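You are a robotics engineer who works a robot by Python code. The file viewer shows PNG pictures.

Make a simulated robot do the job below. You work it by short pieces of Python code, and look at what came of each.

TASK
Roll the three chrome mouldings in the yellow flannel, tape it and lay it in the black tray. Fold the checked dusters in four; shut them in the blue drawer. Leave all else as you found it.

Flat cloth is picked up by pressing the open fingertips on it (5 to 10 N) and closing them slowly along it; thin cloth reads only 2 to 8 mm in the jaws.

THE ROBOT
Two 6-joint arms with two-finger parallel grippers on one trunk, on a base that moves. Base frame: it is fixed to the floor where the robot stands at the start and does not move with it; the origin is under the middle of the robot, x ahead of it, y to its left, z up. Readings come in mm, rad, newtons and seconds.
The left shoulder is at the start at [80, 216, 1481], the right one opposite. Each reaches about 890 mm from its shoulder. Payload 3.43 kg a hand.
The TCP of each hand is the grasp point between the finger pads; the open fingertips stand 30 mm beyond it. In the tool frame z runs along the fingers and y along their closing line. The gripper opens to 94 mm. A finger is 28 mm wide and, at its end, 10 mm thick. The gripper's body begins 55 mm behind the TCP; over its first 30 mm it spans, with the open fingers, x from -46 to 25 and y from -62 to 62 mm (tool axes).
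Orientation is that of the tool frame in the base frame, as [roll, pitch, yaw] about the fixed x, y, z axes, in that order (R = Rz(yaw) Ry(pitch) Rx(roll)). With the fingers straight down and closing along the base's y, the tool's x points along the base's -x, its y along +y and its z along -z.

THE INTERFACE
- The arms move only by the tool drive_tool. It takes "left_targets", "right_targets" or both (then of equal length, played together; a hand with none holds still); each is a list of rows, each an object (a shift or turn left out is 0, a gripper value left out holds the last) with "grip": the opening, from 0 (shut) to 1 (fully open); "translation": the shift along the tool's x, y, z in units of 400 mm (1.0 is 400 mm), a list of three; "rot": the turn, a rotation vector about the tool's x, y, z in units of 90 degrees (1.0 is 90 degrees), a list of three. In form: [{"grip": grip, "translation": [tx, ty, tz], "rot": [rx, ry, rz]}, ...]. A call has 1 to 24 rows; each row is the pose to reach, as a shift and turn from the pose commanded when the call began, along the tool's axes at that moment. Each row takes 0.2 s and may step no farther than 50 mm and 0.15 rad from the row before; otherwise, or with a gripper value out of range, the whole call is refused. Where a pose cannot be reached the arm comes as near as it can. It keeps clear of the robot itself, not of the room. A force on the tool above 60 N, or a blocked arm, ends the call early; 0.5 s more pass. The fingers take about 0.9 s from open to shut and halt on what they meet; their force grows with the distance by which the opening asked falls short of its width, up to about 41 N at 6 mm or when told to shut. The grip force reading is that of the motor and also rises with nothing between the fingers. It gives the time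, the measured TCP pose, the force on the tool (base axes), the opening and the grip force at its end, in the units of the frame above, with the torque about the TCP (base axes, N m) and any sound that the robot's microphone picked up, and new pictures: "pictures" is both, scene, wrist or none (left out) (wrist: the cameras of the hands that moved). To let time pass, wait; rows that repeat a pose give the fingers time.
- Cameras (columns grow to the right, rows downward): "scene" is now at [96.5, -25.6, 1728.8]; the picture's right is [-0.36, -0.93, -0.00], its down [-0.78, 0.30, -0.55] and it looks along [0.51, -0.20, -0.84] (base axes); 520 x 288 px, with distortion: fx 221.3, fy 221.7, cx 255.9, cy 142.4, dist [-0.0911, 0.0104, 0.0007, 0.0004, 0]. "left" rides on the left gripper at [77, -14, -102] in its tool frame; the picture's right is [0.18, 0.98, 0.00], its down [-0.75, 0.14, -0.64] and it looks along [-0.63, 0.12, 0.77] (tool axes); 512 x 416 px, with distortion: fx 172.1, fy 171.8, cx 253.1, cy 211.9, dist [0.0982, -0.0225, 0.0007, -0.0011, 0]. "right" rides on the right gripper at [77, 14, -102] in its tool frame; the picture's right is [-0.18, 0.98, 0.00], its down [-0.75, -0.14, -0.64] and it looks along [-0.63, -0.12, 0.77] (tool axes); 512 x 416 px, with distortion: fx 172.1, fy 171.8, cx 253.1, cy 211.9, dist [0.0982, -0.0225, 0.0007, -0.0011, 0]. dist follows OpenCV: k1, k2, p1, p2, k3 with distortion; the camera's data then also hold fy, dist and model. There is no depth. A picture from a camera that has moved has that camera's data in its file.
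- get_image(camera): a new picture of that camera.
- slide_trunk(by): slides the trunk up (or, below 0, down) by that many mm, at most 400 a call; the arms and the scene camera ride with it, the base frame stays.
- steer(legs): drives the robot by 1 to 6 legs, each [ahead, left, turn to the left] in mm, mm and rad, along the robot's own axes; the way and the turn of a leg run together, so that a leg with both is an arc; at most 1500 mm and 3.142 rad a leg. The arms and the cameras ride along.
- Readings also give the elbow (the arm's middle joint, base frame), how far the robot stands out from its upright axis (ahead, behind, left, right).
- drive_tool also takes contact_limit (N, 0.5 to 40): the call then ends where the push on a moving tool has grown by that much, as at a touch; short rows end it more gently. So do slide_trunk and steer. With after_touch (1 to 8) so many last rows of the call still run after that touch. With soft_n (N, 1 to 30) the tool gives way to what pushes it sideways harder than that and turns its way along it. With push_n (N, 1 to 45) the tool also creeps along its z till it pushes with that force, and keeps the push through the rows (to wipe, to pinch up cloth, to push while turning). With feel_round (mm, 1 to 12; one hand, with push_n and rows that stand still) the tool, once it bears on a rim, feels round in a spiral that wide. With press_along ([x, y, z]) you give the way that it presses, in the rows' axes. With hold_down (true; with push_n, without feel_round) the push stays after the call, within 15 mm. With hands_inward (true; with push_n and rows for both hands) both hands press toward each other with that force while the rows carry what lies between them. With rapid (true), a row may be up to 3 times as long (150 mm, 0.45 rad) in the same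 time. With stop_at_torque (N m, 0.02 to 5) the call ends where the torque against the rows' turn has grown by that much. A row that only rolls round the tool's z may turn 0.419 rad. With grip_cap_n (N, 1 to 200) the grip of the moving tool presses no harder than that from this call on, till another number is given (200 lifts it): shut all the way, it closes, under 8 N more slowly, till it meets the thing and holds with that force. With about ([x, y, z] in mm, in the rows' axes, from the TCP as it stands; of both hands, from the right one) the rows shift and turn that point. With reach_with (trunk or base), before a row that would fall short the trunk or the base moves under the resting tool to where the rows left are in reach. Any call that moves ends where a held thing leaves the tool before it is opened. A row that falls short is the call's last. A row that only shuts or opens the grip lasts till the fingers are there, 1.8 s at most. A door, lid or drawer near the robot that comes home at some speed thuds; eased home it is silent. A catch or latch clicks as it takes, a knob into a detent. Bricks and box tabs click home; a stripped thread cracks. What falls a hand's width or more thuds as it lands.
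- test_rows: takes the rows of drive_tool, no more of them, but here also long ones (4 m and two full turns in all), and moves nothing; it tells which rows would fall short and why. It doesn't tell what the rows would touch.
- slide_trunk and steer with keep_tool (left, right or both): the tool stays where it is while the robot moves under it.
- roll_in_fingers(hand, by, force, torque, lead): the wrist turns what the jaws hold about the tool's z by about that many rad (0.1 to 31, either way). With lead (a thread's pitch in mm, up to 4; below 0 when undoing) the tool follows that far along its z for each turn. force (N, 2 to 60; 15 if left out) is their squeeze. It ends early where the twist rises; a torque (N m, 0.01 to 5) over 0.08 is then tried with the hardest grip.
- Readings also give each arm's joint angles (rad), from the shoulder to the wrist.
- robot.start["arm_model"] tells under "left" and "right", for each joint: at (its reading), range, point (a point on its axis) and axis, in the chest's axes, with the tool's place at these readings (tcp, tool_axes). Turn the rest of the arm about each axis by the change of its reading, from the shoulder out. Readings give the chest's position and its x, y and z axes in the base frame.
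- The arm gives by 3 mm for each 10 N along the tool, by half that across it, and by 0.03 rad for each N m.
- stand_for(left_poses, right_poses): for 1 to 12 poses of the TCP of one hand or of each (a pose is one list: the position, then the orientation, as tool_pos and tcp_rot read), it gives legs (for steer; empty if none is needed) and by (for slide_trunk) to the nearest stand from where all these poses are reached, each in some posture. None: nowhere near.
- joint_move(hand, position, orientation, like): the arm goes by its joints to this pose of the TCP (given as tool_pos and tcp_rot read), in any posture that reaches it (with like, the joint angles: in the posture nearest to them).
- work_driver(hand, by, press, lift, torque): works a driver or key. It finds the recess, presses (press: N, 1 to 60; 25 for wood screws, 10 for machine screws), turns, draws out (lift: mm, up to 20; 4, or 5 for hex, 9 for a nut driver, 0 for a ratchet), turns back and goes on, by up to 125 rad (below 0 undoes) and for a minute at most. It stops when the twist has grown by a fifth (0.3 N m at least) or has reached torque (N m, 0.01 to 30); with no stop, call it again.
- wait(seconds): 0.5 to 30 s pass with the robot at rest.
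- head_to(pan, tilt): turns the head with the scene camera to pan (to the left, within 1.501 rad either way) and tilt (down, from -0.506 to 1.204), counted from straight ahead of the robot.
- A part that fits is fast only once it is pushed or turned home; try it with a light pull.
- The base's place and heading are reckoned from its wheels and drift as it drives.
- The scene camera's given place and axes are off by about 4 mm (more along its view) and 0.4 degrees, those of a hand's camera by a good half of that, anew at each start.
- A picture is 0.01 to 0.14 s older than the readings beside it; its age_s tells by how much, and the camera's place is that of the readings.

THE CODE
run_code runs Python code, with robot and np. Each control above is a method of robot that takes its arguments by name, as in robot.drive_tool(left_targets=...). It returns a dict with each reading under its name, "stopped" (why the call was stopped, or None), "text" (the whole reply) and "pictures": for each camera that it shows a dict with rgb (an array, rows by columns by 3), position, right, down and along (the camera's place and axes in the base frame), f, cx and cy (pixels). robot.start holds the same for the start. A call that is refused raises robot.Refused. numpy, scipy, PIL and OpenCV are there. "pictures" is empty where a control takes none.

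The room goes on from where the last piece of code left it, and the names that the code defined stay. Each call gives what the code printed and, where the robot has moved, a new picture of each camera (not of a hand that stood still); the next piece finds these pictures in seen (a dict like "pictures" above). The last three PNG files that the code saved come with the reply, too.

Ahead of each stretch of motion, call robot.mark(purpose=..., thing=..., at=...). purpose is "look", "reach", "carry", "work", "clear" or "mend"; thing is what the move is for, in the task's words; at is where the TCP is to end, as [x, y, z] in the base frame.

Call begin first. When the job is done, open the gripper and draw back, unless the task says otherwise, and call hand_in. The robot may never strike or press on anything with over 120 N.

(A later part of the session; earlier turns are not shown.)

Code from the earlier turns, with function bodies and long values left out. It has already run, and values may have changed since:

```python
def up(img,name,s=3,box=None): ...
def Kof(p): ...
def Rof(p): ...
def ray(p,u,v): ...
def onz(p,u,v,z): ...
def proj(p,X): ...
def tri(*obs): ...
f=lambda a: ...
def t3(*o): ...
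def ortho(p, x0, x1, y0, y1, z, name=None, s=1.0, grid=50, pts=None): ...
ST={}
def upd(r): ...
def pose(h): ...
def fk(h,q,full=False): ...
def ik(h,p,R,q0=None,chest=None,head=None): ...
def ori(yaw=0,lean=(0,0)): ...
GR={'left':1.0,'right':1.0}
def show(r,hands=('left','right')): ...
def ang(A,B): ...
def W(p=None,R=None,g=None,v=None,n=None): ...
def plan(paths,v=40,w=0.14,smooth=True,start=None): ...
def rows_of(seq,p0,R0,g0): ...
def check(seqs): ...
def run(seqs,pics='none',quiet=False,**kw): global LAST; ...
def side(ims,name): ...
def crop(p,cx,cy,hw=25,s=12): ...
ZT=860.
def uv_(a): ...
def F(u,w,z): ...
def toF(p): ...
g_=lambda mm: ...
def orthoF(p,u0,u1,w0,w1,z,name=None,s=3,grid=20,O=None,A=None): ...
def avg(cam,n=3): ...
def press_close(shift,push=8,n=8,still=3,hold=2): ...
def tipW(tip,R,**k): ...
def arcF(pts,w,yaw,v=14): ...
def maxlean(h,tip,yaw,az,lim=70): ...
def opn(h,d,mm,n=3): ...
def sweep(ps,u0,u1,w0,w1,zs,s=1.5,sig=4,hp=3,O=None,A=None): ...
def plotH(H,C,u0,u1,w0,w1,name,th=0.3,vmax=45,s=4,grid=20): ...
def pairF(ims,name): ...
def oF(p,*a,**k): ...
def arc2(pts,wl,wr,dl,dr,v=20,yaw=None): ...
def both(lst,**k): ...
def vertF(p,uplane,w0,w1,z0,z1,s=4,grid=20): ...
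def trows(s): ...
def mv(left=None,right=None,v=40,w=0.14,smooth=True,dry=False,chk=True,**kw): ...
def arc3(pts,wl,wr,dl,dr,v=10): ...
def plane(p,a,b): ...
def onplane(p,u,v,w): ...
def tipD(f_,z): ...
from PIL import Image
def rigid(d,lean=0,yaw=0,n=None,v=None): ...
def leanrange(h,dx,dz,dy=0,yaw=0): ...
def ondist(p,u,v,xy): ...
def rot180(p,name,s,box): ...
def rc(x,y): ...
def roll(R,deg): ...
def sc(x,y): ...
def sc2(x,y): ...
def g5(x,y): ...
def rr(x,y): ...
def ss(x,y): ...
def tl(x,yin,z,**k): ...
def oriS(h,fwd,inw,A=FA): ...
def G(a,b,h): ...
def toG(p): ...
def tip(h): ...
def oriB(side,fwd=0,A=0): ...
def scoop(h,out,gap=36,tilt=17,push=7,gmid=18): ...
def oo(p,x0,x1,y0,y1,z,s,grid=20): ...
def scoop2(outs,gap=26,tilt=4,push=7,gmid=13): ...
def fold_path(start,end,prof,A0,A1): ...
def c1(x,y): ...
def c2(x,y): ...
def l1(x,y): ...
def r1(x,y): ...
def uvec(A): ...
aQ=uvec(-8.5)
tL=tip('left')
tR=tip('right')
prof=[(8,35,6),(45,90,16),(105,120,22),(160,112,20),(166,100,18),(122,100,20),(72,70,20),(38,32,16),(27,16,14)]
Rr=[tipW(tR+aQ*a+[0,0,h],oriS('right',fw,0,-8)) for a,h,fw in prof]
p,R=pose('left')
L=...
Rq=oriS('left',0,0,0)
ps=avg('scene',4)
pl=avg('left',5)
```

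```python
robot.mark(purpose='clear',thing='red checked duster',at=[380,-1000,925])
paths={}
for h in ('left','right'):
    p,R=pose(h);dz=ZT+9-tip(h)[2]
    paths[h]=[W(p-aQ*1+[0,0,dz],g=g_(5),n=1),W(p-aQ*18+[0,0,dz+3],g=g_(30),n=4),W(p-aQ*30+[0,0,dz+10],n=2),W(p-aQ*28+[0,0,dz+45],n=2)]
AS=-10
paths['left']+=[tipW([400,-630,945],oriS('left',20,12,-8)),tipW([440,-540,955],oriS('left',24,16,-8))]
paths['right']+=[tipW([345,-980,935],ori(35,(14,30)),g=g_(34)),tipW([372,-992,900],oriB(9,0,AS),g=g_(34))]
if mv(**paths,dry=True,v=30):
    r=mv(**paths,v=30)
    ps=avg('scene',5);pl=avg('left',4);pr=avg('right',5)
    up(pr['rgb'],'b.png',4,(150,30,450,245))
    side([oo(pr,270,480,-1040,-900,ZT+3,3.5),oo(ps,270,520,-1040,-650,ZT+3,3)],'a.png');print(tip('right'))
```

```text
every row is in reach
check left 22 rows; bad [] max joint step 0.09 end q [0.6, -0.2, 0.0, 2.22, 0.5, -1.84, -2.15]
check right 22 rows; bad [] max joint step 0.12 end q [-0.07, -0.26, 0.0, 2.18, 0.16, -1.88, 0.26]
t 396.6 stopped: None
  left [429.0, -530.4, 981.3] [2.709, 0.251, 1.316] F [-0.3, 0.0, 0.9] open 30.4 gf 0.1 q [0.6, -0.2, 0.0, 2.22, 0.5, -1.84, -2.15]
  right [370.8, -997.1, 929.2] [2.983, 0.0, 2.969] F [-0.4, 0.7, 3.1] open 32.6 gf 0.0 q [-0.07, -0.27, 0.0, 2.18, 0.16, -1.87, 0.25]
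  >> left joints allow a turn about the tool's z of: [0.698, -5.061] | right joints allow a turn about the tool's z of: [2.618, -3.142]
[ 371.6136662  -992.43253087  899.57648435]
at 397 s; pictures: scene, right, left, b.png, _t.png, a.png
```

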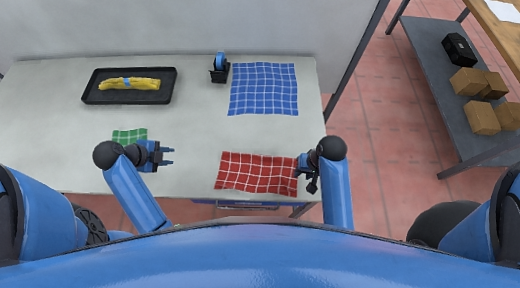

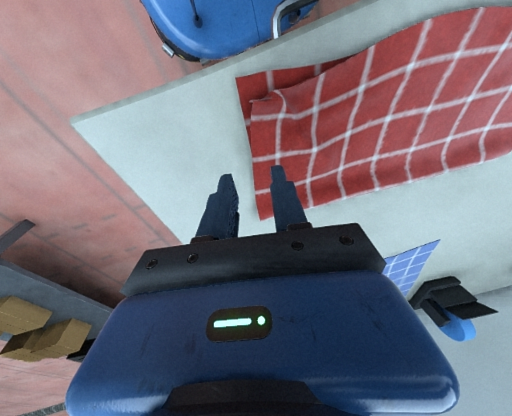

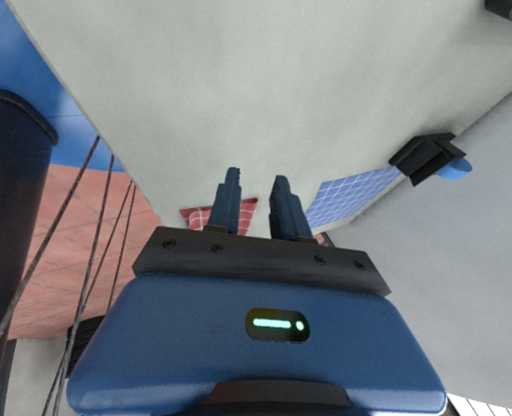

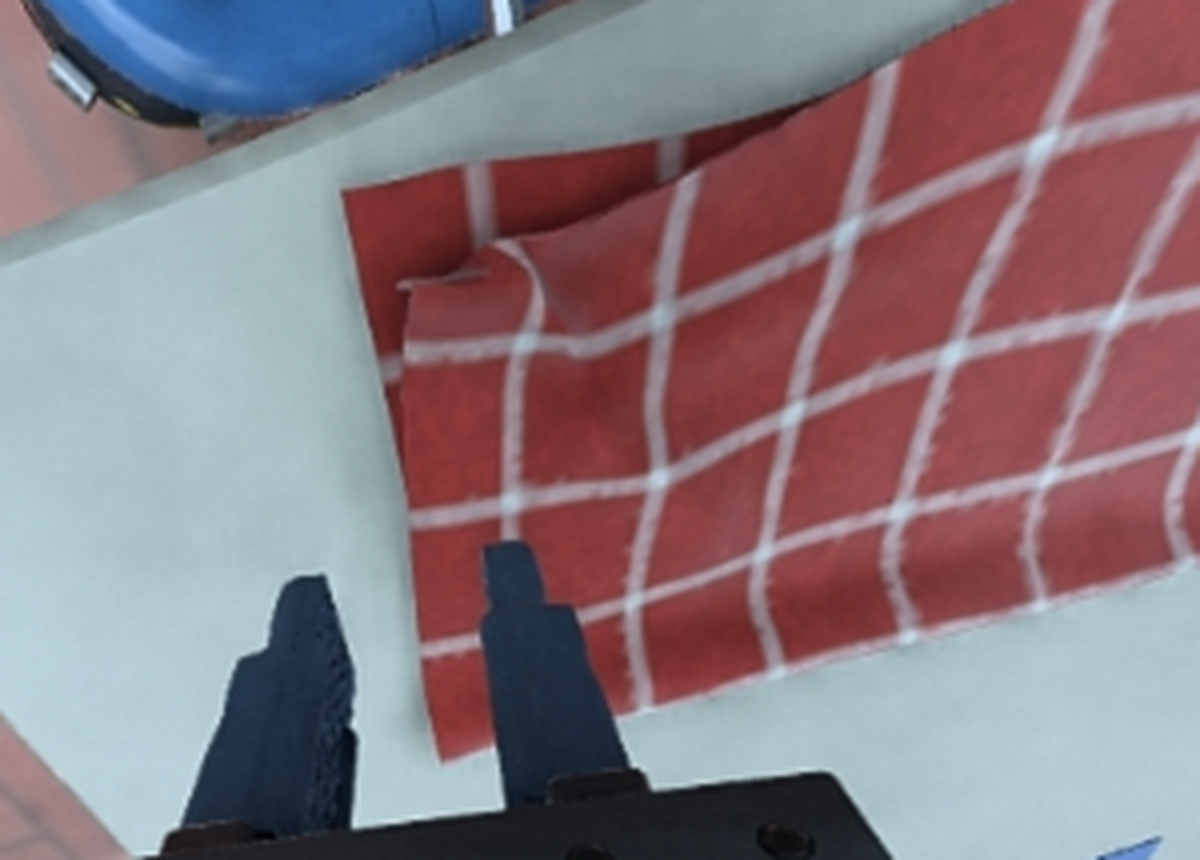

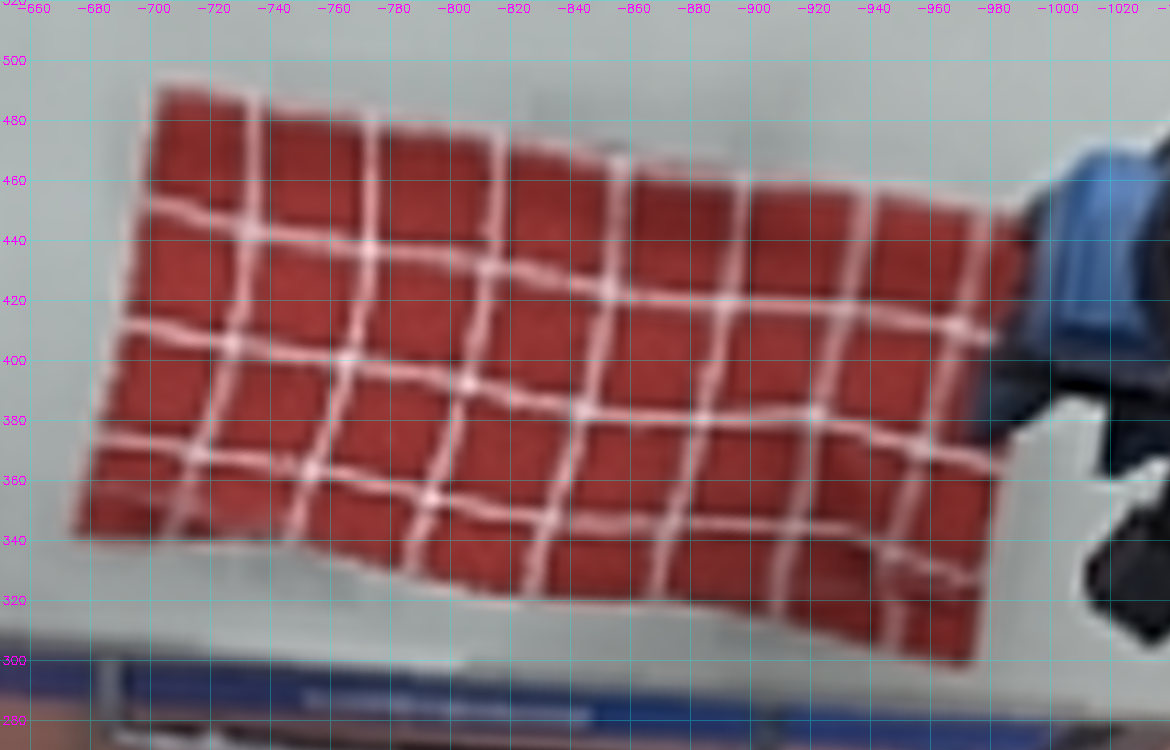

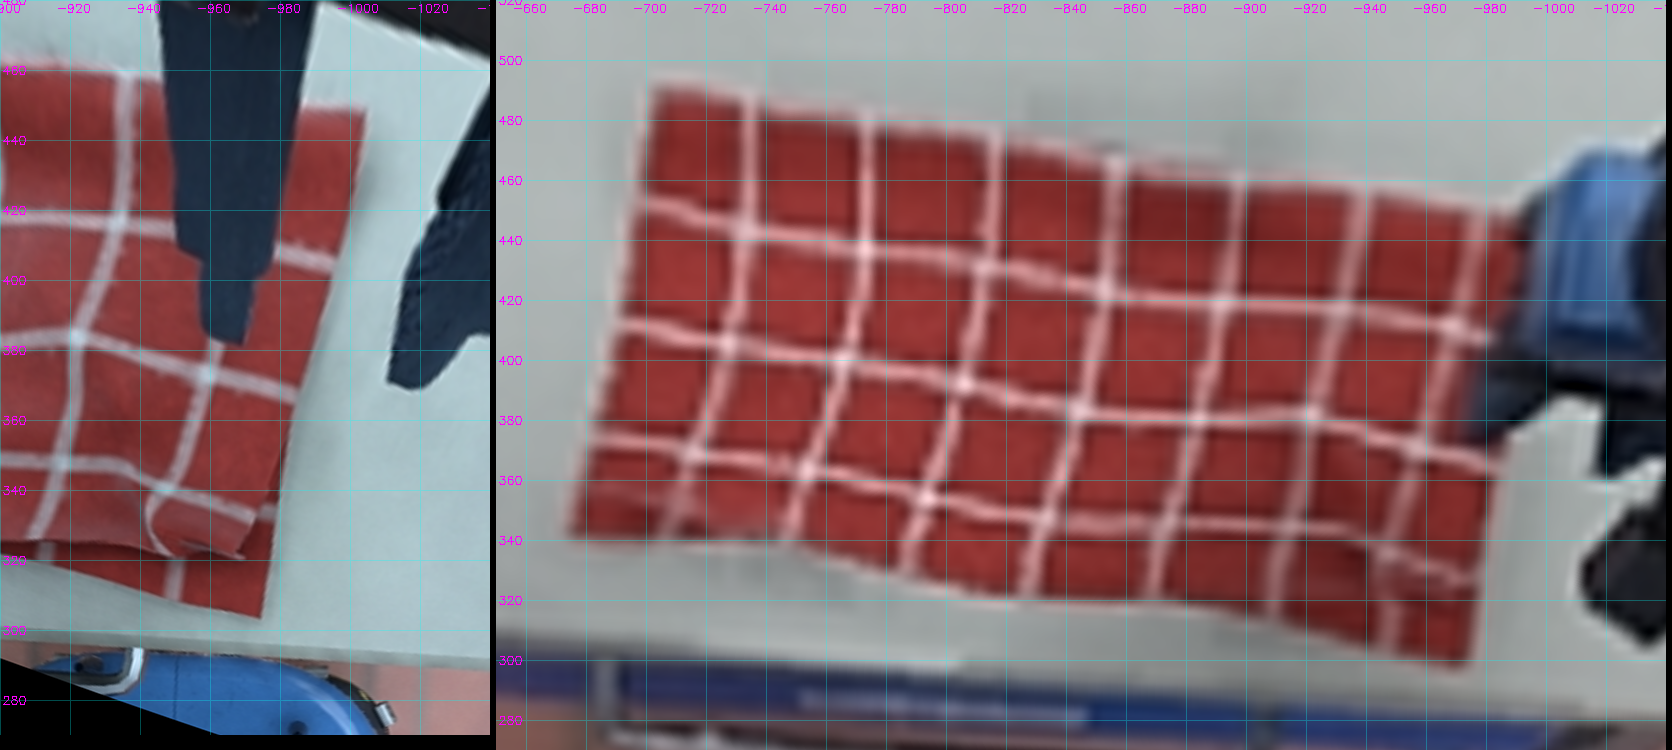

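```python
AS=-13;bS=uvec(AS+90);RT=oriB(10,0,AS)
robot.mark(purpose='reach',thing='red checked duster: right end for the second fold',at=[378,-980,893])
r=mv(right=[tipW([378.8,-976,ZT+8],RT,g=g_(33),v=14)],quiet=True)
r=scoop('right',-bS,gap=33,tilt=10,push=7,gmid=18);print(tip('right'))
pr=avg('right',3);im1=np.array(Image.fromarray(pr['rgb'][60:245,190:400]).resize((840,740),Image.LANCZOS))
if ST['right_opening']>1:
    robot.mark(purpose='work',thing='red checked duster: second fold',at=[412,-704,905])
    t0=tip('right');t0[2]=ZT
    r=mv(right=[tipW(t0+[0,0,26],oriB(10,3,AS),v=12),tipW(t0+uvec(82.4)*12+[0,0,62],oriB(10,14,AS),v=18)])
pr=avg('right',3);ps=avg('scene',4)
side([im1,np.array(Image.fromarray(pr['rgb'][60:245,190:400]).resize((840,740),Image.LANCZOS))],'b.png');up(ps['rgb'],'a.png',8,(200,130,350,215))
```

```text
t 401.4 stopped: None
  right [382.0, -965.1, 897.4] [2.969, 0.007, 2.915] F [0.1, -2.2, 10.1] open 3.8 gf 41.1 q [-0.19, -0.25, 0.0, 2.06, 0.16, -1.74, 0.4]
  >> right joints allow a turn about the tool's z of: [2.618, -3.316]
[ 383.35905613 -960.12606591  867.84643937]
t 402.9 stopped: None
  right [376.4, -951.6, 949.2] [2.962, 0.237, 2.915] F [1.1, -0.7, 1.0] open 2.6 gf 41.0 q [-0.32, -0.36, 0.0, 2.29, 0.04, -1.64, 0.49]
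  >> right joints allow a turn about the tool's z of: [2.443, -3.491]
at 403 s; pictures: scene, right, b.png, a.png
```

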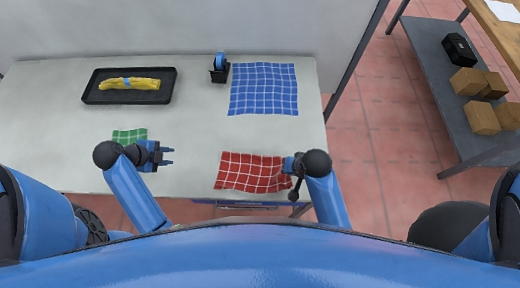

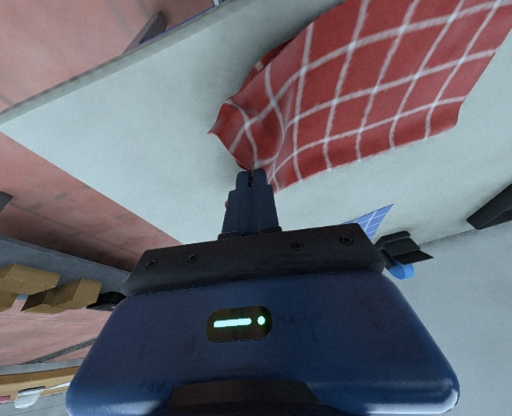

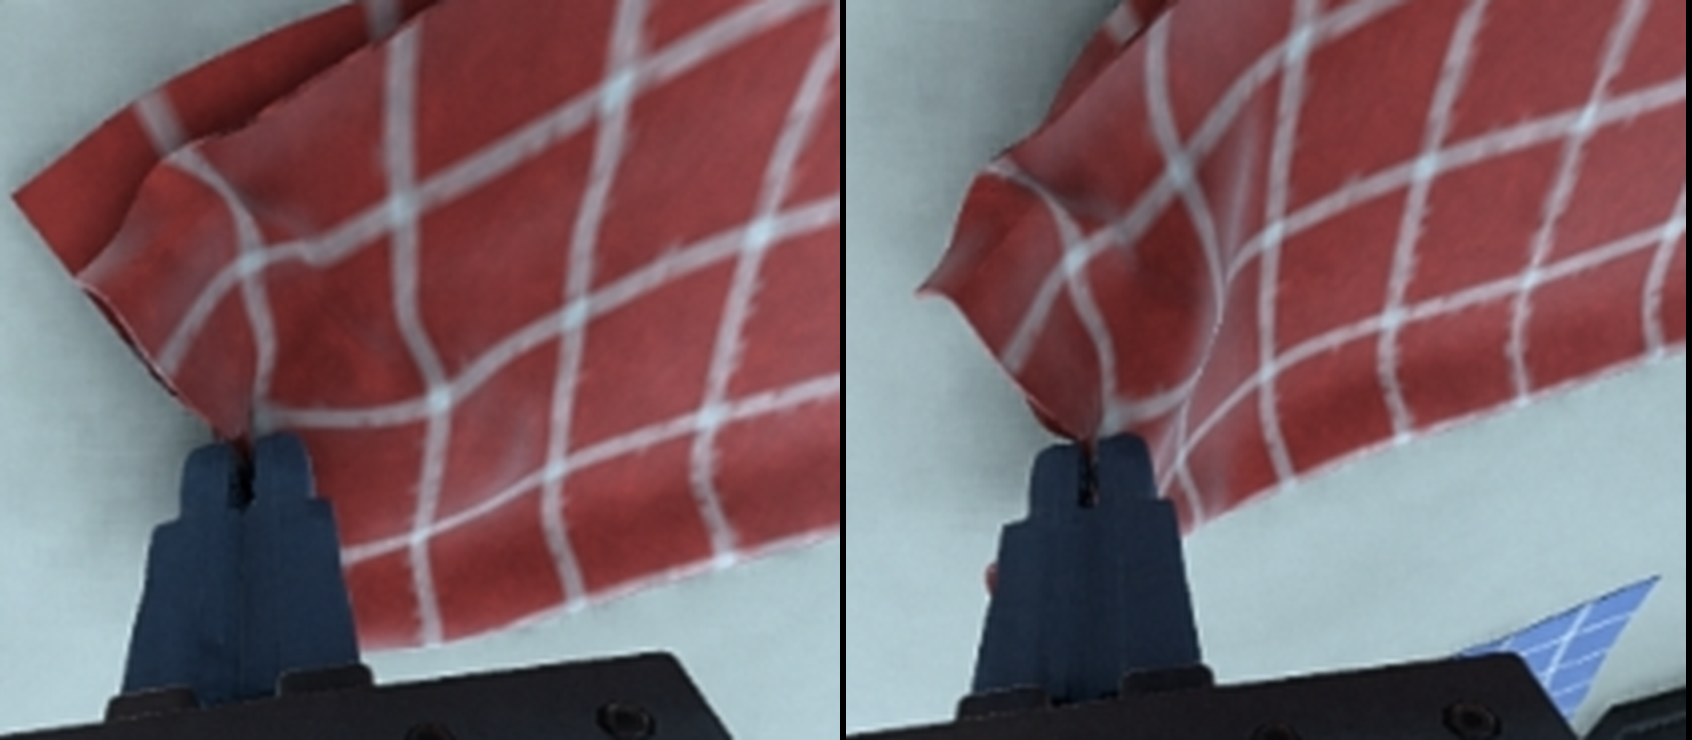

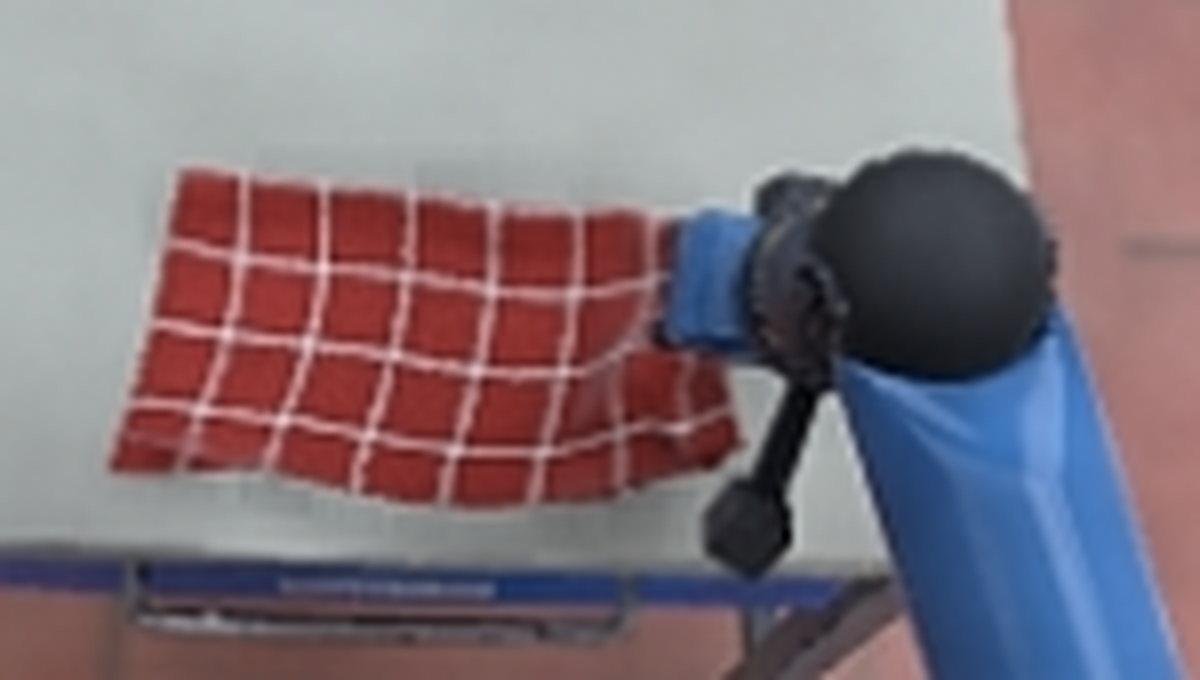

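```python
C2=np.array([396.5,-838.5,ZT]);b2=uvec(82.4)
P=[(-58,98,-6,22),(0,112,-22,24),(55,94,-34,20),(98,58,-42,12),(116,34,-45,6)]
Rr=[tipW(C2+b2*s+[2,0,h],oriB(sd,fw,-10)) for s,h,sd,fw in P]
if mv(right=Rr,dry=True,v=22):
    r=mv(right=Rr,v=22)
    ps=avg('scene',4);pl=avg('left',4);pr=avg('right',5)
    up(pr['rgb'],'b.png',4,(100,30,400,245));up(pl['rgb'],'c.png',8,(150,170,300,250))
    side([oo(pr,300,520,-880,-650,ZT+6,3),oo(ps,300,520,-880,-650,ZT+6,3)],'a.png');print(tip('right'))
```

```text
right hand would fall short: row 7, 8, 9, 10, 11, 12, 13, 14, 15, 16 (row 7: joint 5 at its end (1 is at the shoulder); short by 18.0 mm and 0.07 rad; no clear posture reaches the last pose from here; it does with the base 0.0 mm ahead and 450.0 to the left; it does with the tool turned by [0.506, -0.087, 0.052] rad about the base axes; with reach_with the robot looks for a place from which the rows are in reach)
check right 16 rows; bad [(5, 3.2), (6, 14.2), (7, 24.1), (8, 33.7), (9, 41.6), (10, 47.4), (11, 48.2), (12, 44.1), (13, 28.6), (14, 13.0)] max joint step 0.45 end q [-1.04, 0.77, 0.0, 0.52, -0.39, -1.98, 1.19]
at 403 s; pictures: scene
```

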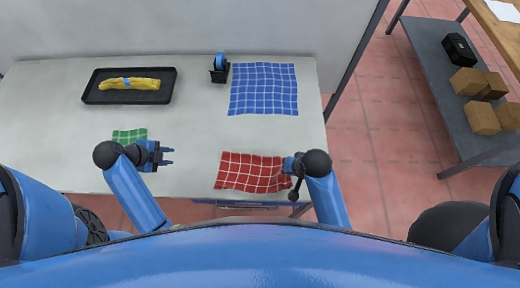

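```python
for s,h in ((-58,98),(0,110),(55,92),(98,58),(116,34),(124,18)):
    o=[]
    for fw in (0,8,16,24,32):
        best=None
        for sd in range(20,-50,-2):
            R=oriB(sd,fw,-10);q,e=ik('right',C2+b2*s+[2,0,h]-30*R[:,2],R,q0=[-.7,0,0,2,0,-1.8,.8])
            if e<.5 and q[5]>-1.985: best=sd
        o.append((fw,best))
    print(s,h,o)
```

```text
-58 98 [(0, 14), (8, 4), (16, -6), (24, -14), (32, -20)]
0 110 [(0, 16), (8, 6), (16, 0), (24, -8), (32, -14)]
55 92 [(0, 8), (8, 2), (16, -4), (24, -12), (32, -16)]
98 58 [(0, -4), (8, -10), (16, -16), (24, -20), (32, -26)]
116 34 [(0, -44), (8, -46), (16, -48), (24, -48), (32, -48)]
124 18 [(0, -40), (8, -42), (16, -44), (24, -44), (32, -44)]
at 403 s; pictures: none, as the robot has not moved
```

```python
for last in (-34,-28,-22,-18):
    P=[(-58,98,-2,22),(0,110,-6,26),(55,92,-10,25),(96,58,-16,18),(112,34,last,11)]
    Rr=[tipW(C2+b2*s+[2,0,h],oriB(sd,fw,-10)) for s,h,sd,fw in P]
    s_=plan({'right':Rr},v=22);t=trows(s_);print(last,t[:120])
    if 'fall short' not in t and check(s_): break
r=mv(right=Rr,v=22)
ps=avg('scene',4);pl=avg('left',4);pr=avg('right',5)
up(pr['rgb'],'b.png',4,(100,30,400,245));up(pl['rgb'],'c.png',8,(150,170,300,250))
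side([oo(pr,300,520,-880,-650,ZT+6,3),oo(ps,300,520,-880,-650,ZT+6,3)],'a.png');print(tip('right'))
```

```text
-34 right hand would fall short: row 9, 10, 11, 12, 13, 14, 15, 16 (row 9: the arm would meet the robot's body; short by 4.0
-28 right hand would fall short: row 9, 10, 11, 12, 13, 14, 15 (row 9: the arm would meet the robot's body; short by 4.0 mm 
-22 right hand would fall short: row 9, 10, 11, 12, 13, 14, 15 (row 9: the arm would meet the robot's body; short by 4.0 mm 
-18 right hand would fall short: row 9, 10, 11, 12, 13, 14, 15 (row 9: the arm would meet the robot's body; short by 4.0 mm 
Traceback (most recent call last):
  File "code165", line 6, in <module>
    r=mv(right=Rr,v=22)
  File "code47", line 11, in mv
    if 'would fall short' in t: raise RuntimeError(t)
                                ^^^^^^^^^^^^^^^^^^^^^
RuntimeError: right hand would fall short: row 9, 10, 11, 12, 13, 14, 15 (row 9: the arm would meet the robot's body; short by 4.0 mm and 0.0 rad; no clear posture reaches the last pose from here; it does with the base 0.0 mm ahead and 100.0 to the left; it does with the tool turned by [0.227, 0.14, -0.017] rad about the base axes; with reach_with the robot looks for a place from which the rows are in reach)
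at 403 s; pictures: scene
```

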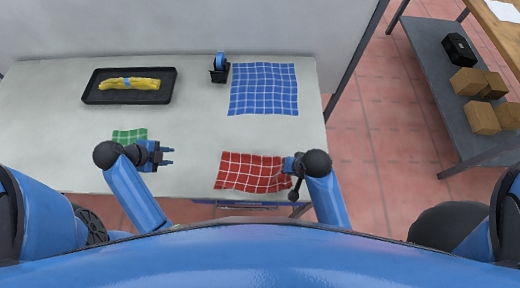

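```python
import re
def okpose(h,p,R):
    t=robot.test_rows(**{h+'_targets':rows_of([(p,R,GR[h])],*pose(h),GR[h])})['text']
    return 'fall short' not in t
for s,h in ((30,104),(55,92),(96,58),(114,34),(124,18)):
    print(s,h)
    for fw in (0,8,16,24):
        o=[]
        for sd in (20,12,4,-4,-12,-20,-28,-36):
            R=oriB(sd,fw,-10)
            if okpose('right',C2+b2*s+[2,0,h]-30*R[:,2],R): o.append(sd)
        print('   fw',fw,o)
```

```text
30 104
   fw 0 [20, 12]
   fw 8 [20, 12, 4]
   fw 16 [20, 12, 4, -4]
   fw 24 [20, 12, 4, -4, -12]
55 92
   fw 0 [20, 12, 4]
   fw 8 [20, 12, 4]
   fw 16 [20, 12, 4, -4]
   fw 24 [20, 12, 4, -4]
96 58
   fw 0 [20, 12, 4, -4]
   fw 8 [20, 12, 4, -4, -12]
   fw 16 [20, 12, 4, -4]
   fw 24 [20, 12, 4]
114 34
   fw 0 [20, 12, 4, -4, -12]
   fw 8 [20, 12, 4, -4, -12, -20]
   fw 16 [20, 12, 4, -4]
   fw 24 [20, 12]
124 18
   fw 0 [20, 12, 4, -4, -12, -20]
   fw 8 [20, 12, 4, -4, -12]
   fw 16 [20, 12, 4]
   fw 24 [20, 12]
at 403 s; pictures: scene
```

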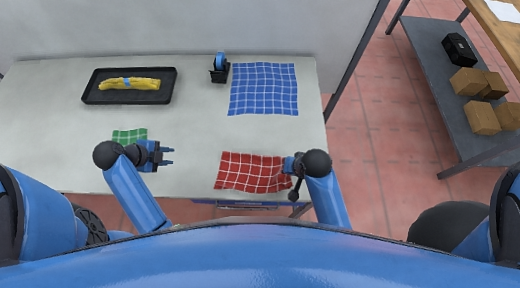

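```python
P=[(-58,98,0,20),(0,110,-2,22),(55,92,-3,17),(94,58,-9,9),(111,34,-16,4)]
Rr=[tipW(C2+b2*s+[2,0,h],oriB(sd,fw,-10)) for s,h,sd,fw in P]
if mv(right=Rr,dry=True,v=22):
    r=mv(right=Rr,v=22)
    ps=avg('scene',4);pl=avg('left',4);pr=avg('right',5)
    up(pr['rgb'],'b.png',4,(100,30,400,245));up(pl['rgb'],'c.png',8,(150,170,300,250))
    side([oo(pr,300,520,-880,-650,ZT+6,3),oo(ps,300,520,-880,-650,ZT+6,3)],'a.png');print(tip('right'))
```

```text
every row is in reach
check right 15 rows; bad [] max joint step 0.14 end q [-0.95, 0.35, 0.0, 1.42, -0.21, -1.98, 1.02]
t 406.4 stopped: None
  right [413.7, -720.7, 922.3] [-2.861, 0.068, 2.967] F [-1.6, 0.1, 2.2] open 2.6 gf 41.1 q [-0.94, 0.35, 0.0, 1.42, -0.21, -1.98, 1.02]
  >> right joints allow a turn about the tool's z of: [1.92, -4.014]
[ 414.18581559 -729.22169688  893.53987716]
at 406 s; pictures: scene, right, c.png, _t.png, a.png
```

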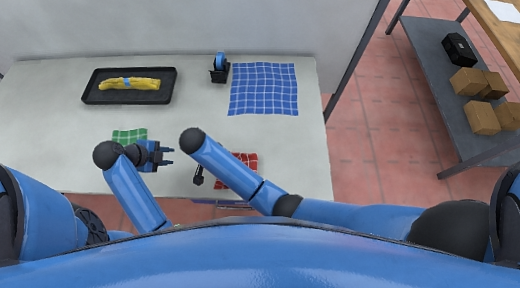

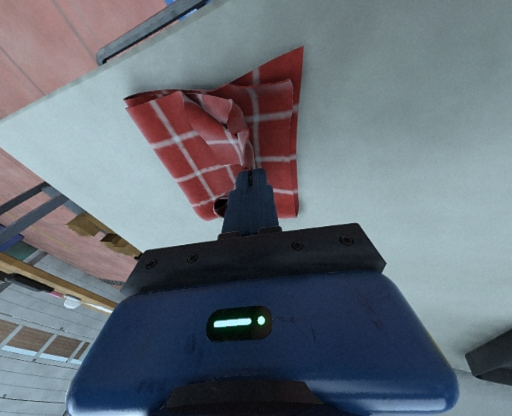

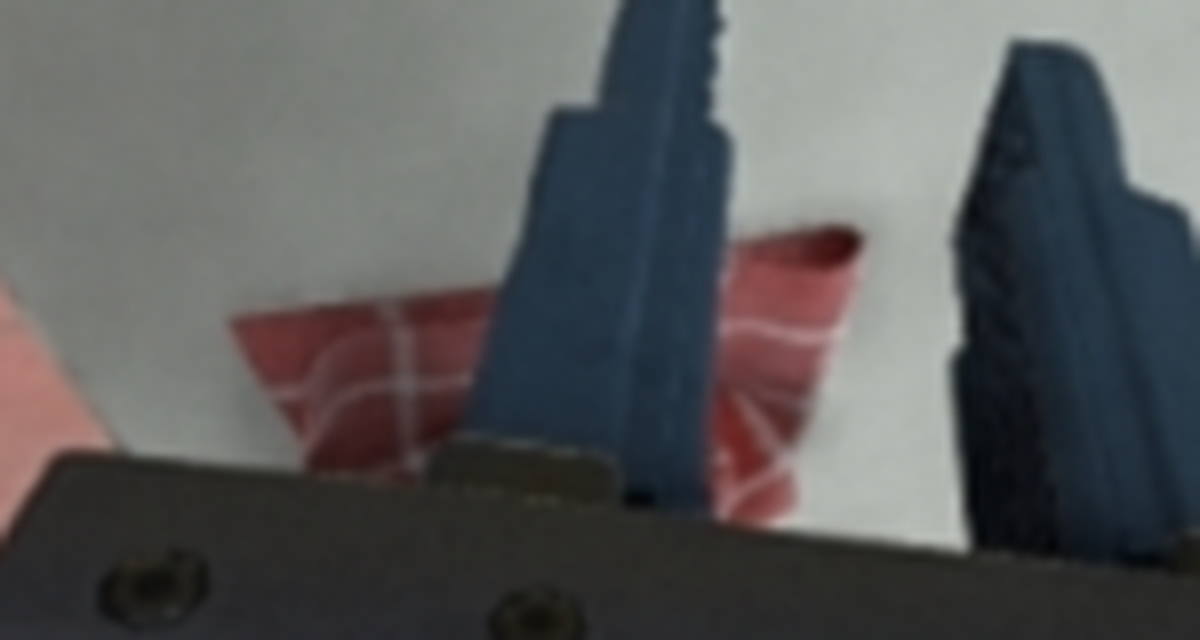

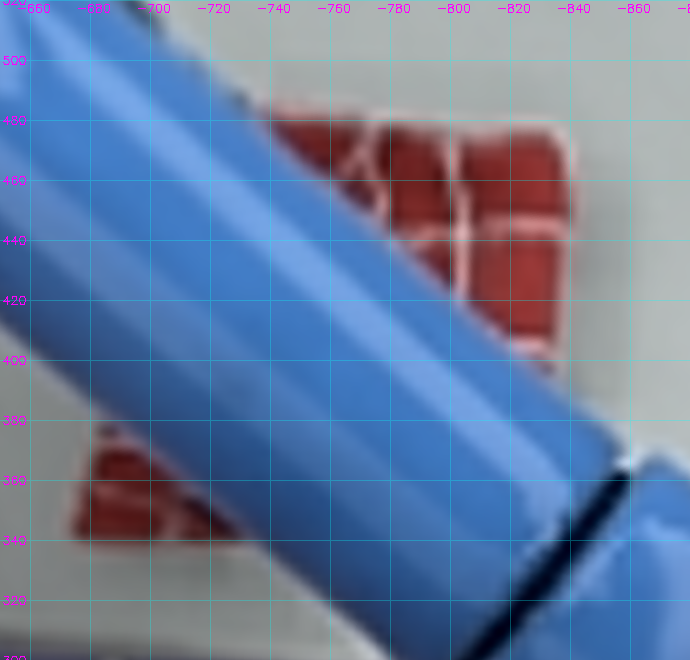

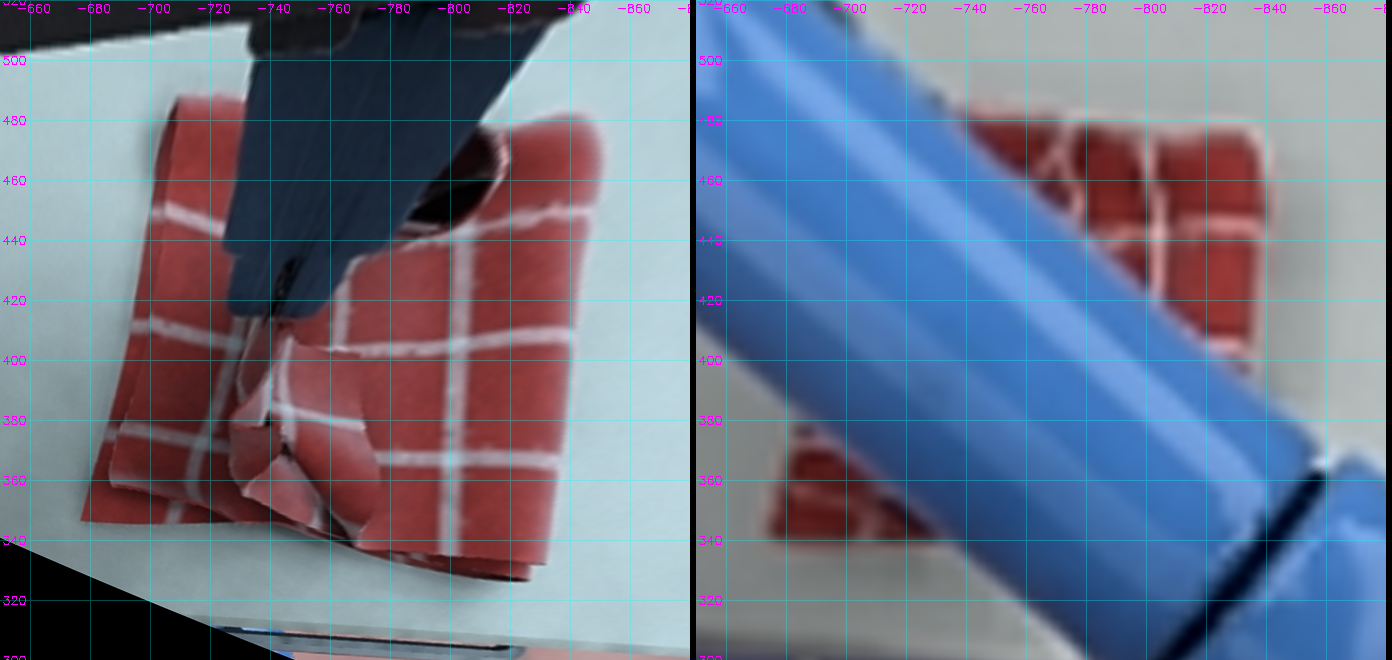

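```python
pr=avg('right',8);up(pr['rgb'],'b.png',6,(110,35,320,235))
```

```text
at 406 s; pictures: b.png
```

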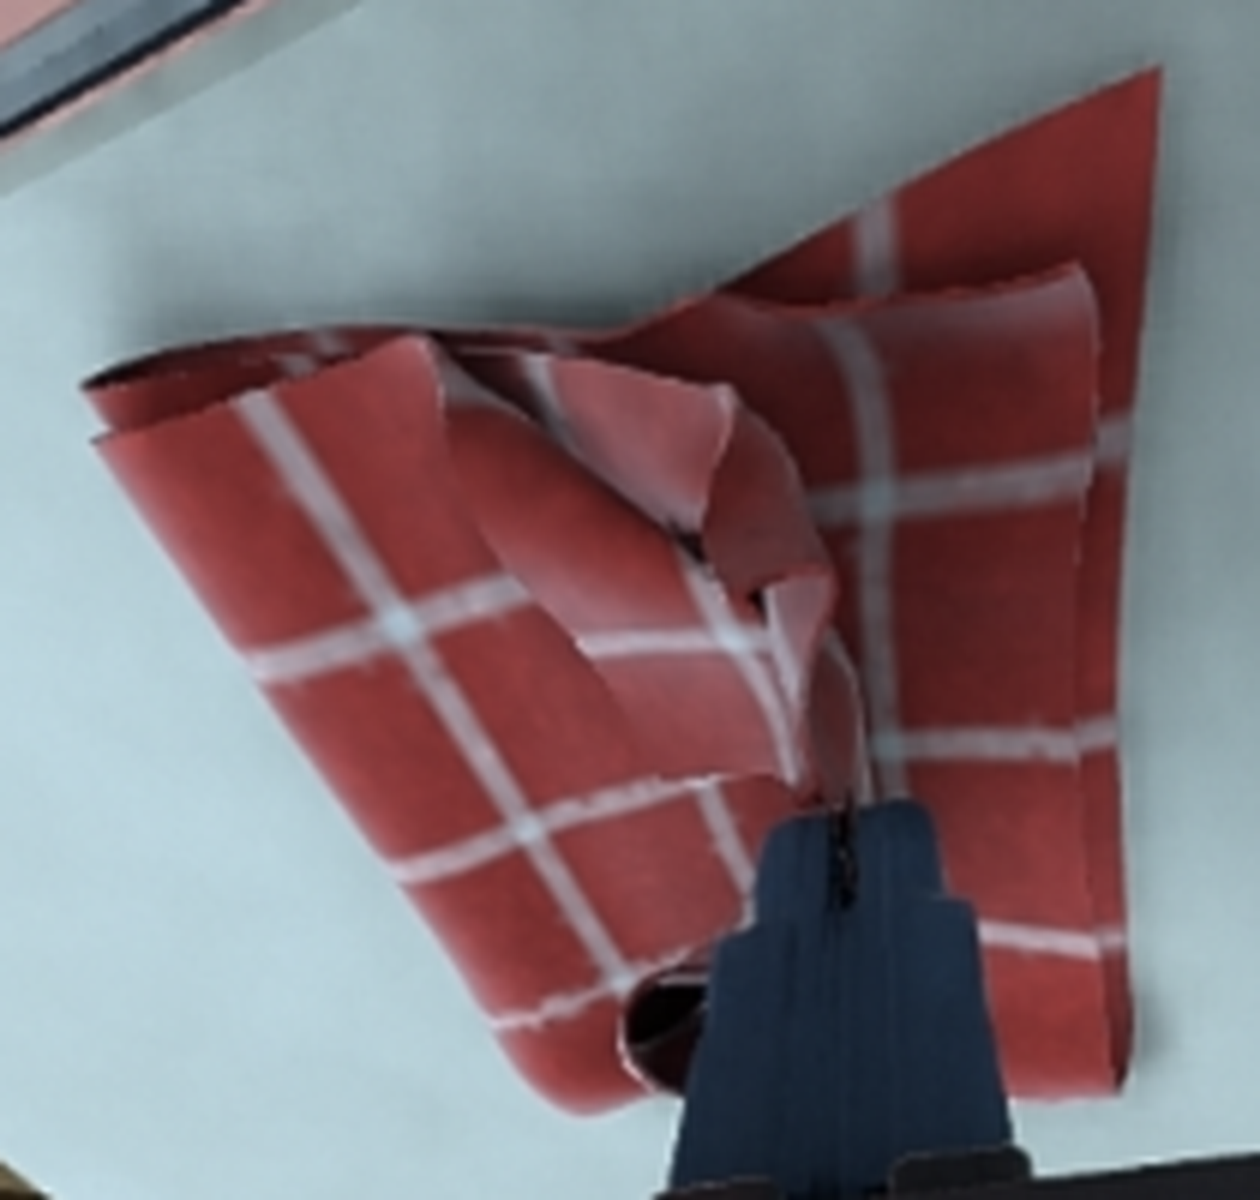

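```python
RE=oriB(-18,1,-10)
robot.mark(purpose='clear',thing='red checked duster',at=[430,-790,985])
Rr=[tipW(C2+b2*128+[2,0,20],RE,v=9),tipW(C2+b2*130+[2,0,19],RE,g=g_(6),n=1),tipW(C2+b2*152+[2,0,22],oriB(-14,1,-10),g=g_(30),n=4),tipW(C2+b2*156+[2,0,60],oriB(-6,6,-10),n=2),tipW(C2+b2*50+[25,0,100],oriB(2,20,-10),n=4)]
if mv(right=Rr,dry=True,v=25):
    r=mv(right=Rr,v=25)
    ps=avg('scene',5);pl=avg('left',5);pr=avg('right',6)
    up(pr['rgb'],'b.png',6,(200,40,410,240));up(pl['rgb'],'c.png',8,(150,170,300,250))
    side([oo(pr,300,520,-880,-650,ZT+8,3.5)],'a.png');print(tip('right'))
```

```text
every row is in reach
check right 15 rows; bad [] max joint step 0.14 end q [-0.87, 0.03, 0.0, 2.04, -0.28, -1.84, 0.88]
t 410.0 stopped: None
  right [417.7, -787.8, 988.2] [3.11, 0.349, 2.969] F [-0.3, -1.4, 3.0] open 30.1 gf 0.1 q [-0.87, 0.04, 0.0, 2.04, -0.28, -1.84, 0.88]
  >> right joints allow a turn about the tool's z of: [2.094, -3.84]
[ 427.96403056 -788.62738506  960.02261349]
at 410 s; pictures: scene, right, c.png, _t.png, a.png
```

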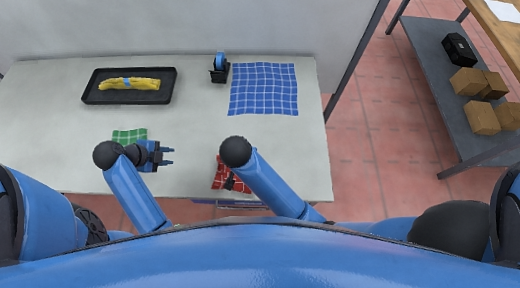

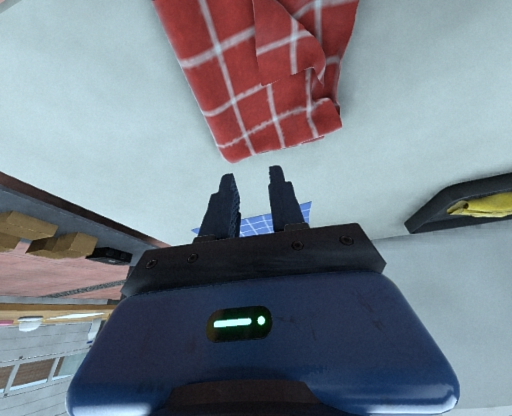

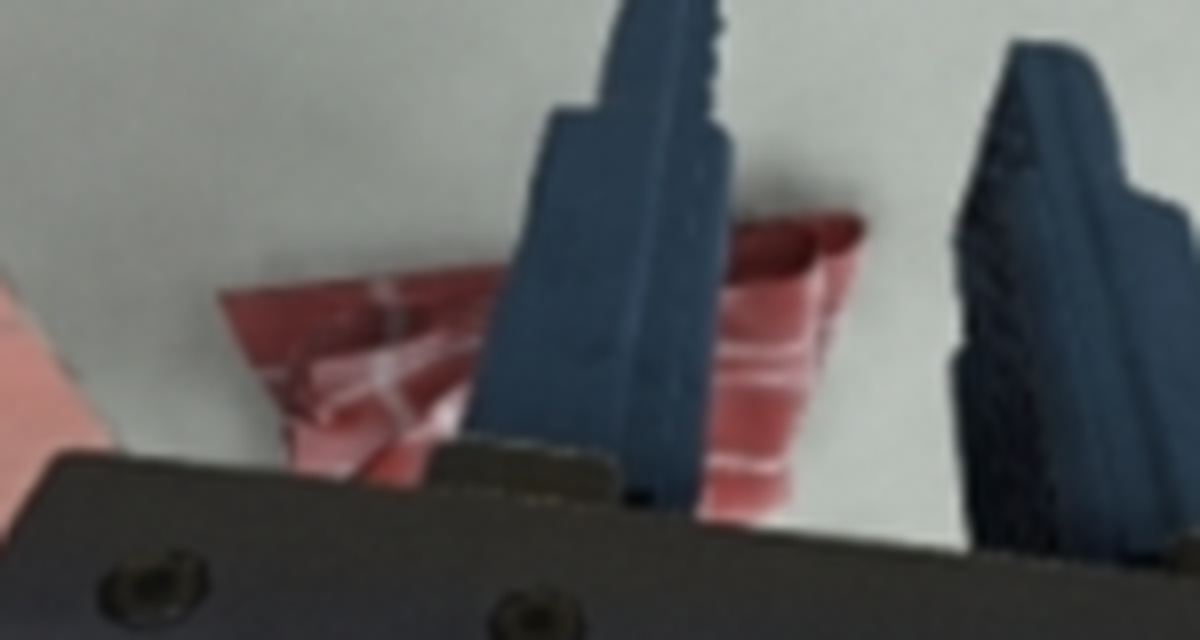

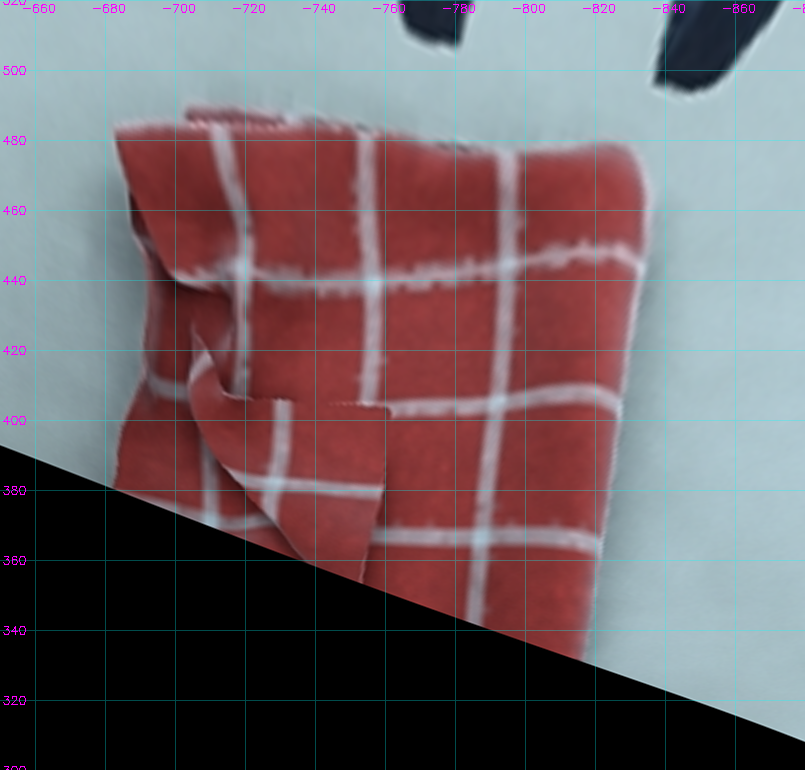

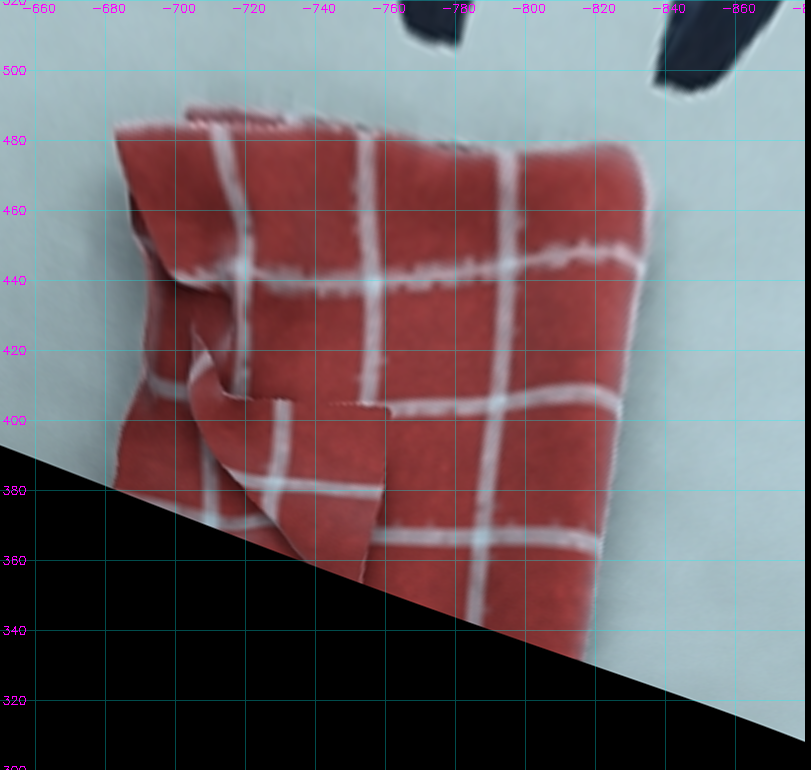

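```python
PR_R1=pr
AF=-56;uF=uvec(AF);CF=np.array([404,-761,ZT])
robot.mark(purpose='mend',thing='red checked duster: turn out the folded-back corner',at=[400,-755,915])
L=[tipW([430,-620,950],oriS('left',20,10,-25)),tipW(CF-uF*14+[0,0,62],oriS('left',8,0,AF),g=g_(28)),tipW(CF-uF*8+[0,0,38],oriS('left',0,0,AF),v=16)]
Rr=[tipW([460,-900,960],ori(20,(20,10))),tipW([490,-980,950],oriS('right',16,8,-6)),W()]
if mv(left=L,right=Rr,dry=True,v=30):
    r=mv(left=L,right=Rr,v=30)
    ps=avg('scene',5);pl=avg('left',6);pr=avg('right',5)
    up(pl['rgb'],'b.png',5,(130,40,370,245));up(pr['rgb'],'c.png',8,(230,170,380,250))
    side([oo(pl,310,510,-860,-660,ZT+10,4)],'a.png');print(tip('left'))
```

```text
every row is in reach
check left 15 rows; bad [] max joint step 0.09 end q [-0.47, -0.11, 0.0, 2.04, -0.0, -1.93, -2.04]
check right 15 rows; bad [] max joint step 0.22 end q [-0.14, -0.06, 0.0, 2.13, 0.08, -1.76, -1.36]
t 413.4 stopped: None
  left [399.6, -754.1, 928.3] [3.138, 0.002, 0.597] F [0.0, -1.0, 0.1] open 27.5 gf 0.1 q [-0.46, -0.12, 0.0, 2.05, 0.0, -1.93, -2.04]
  right [480.5, -983.4, 977.7] [-2.854, 0.134, -1.637] F [0.1, -0.7, 2.4] open 30.1 gf 0.0 q [-0.14, -0.07, 0.0, 2.13, 0.08, -1.75, -1.36]
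  >> left joints allow a turn about the tool's z of: [0.873, -4.887] | right joints allow a turn about the tool's z of: [4.363, -1.571]
[ 399.61096848 -754.22286592  898.30025361]
at 413 s; pictures: scene, right, left, c.png, _t.png, a.png
```

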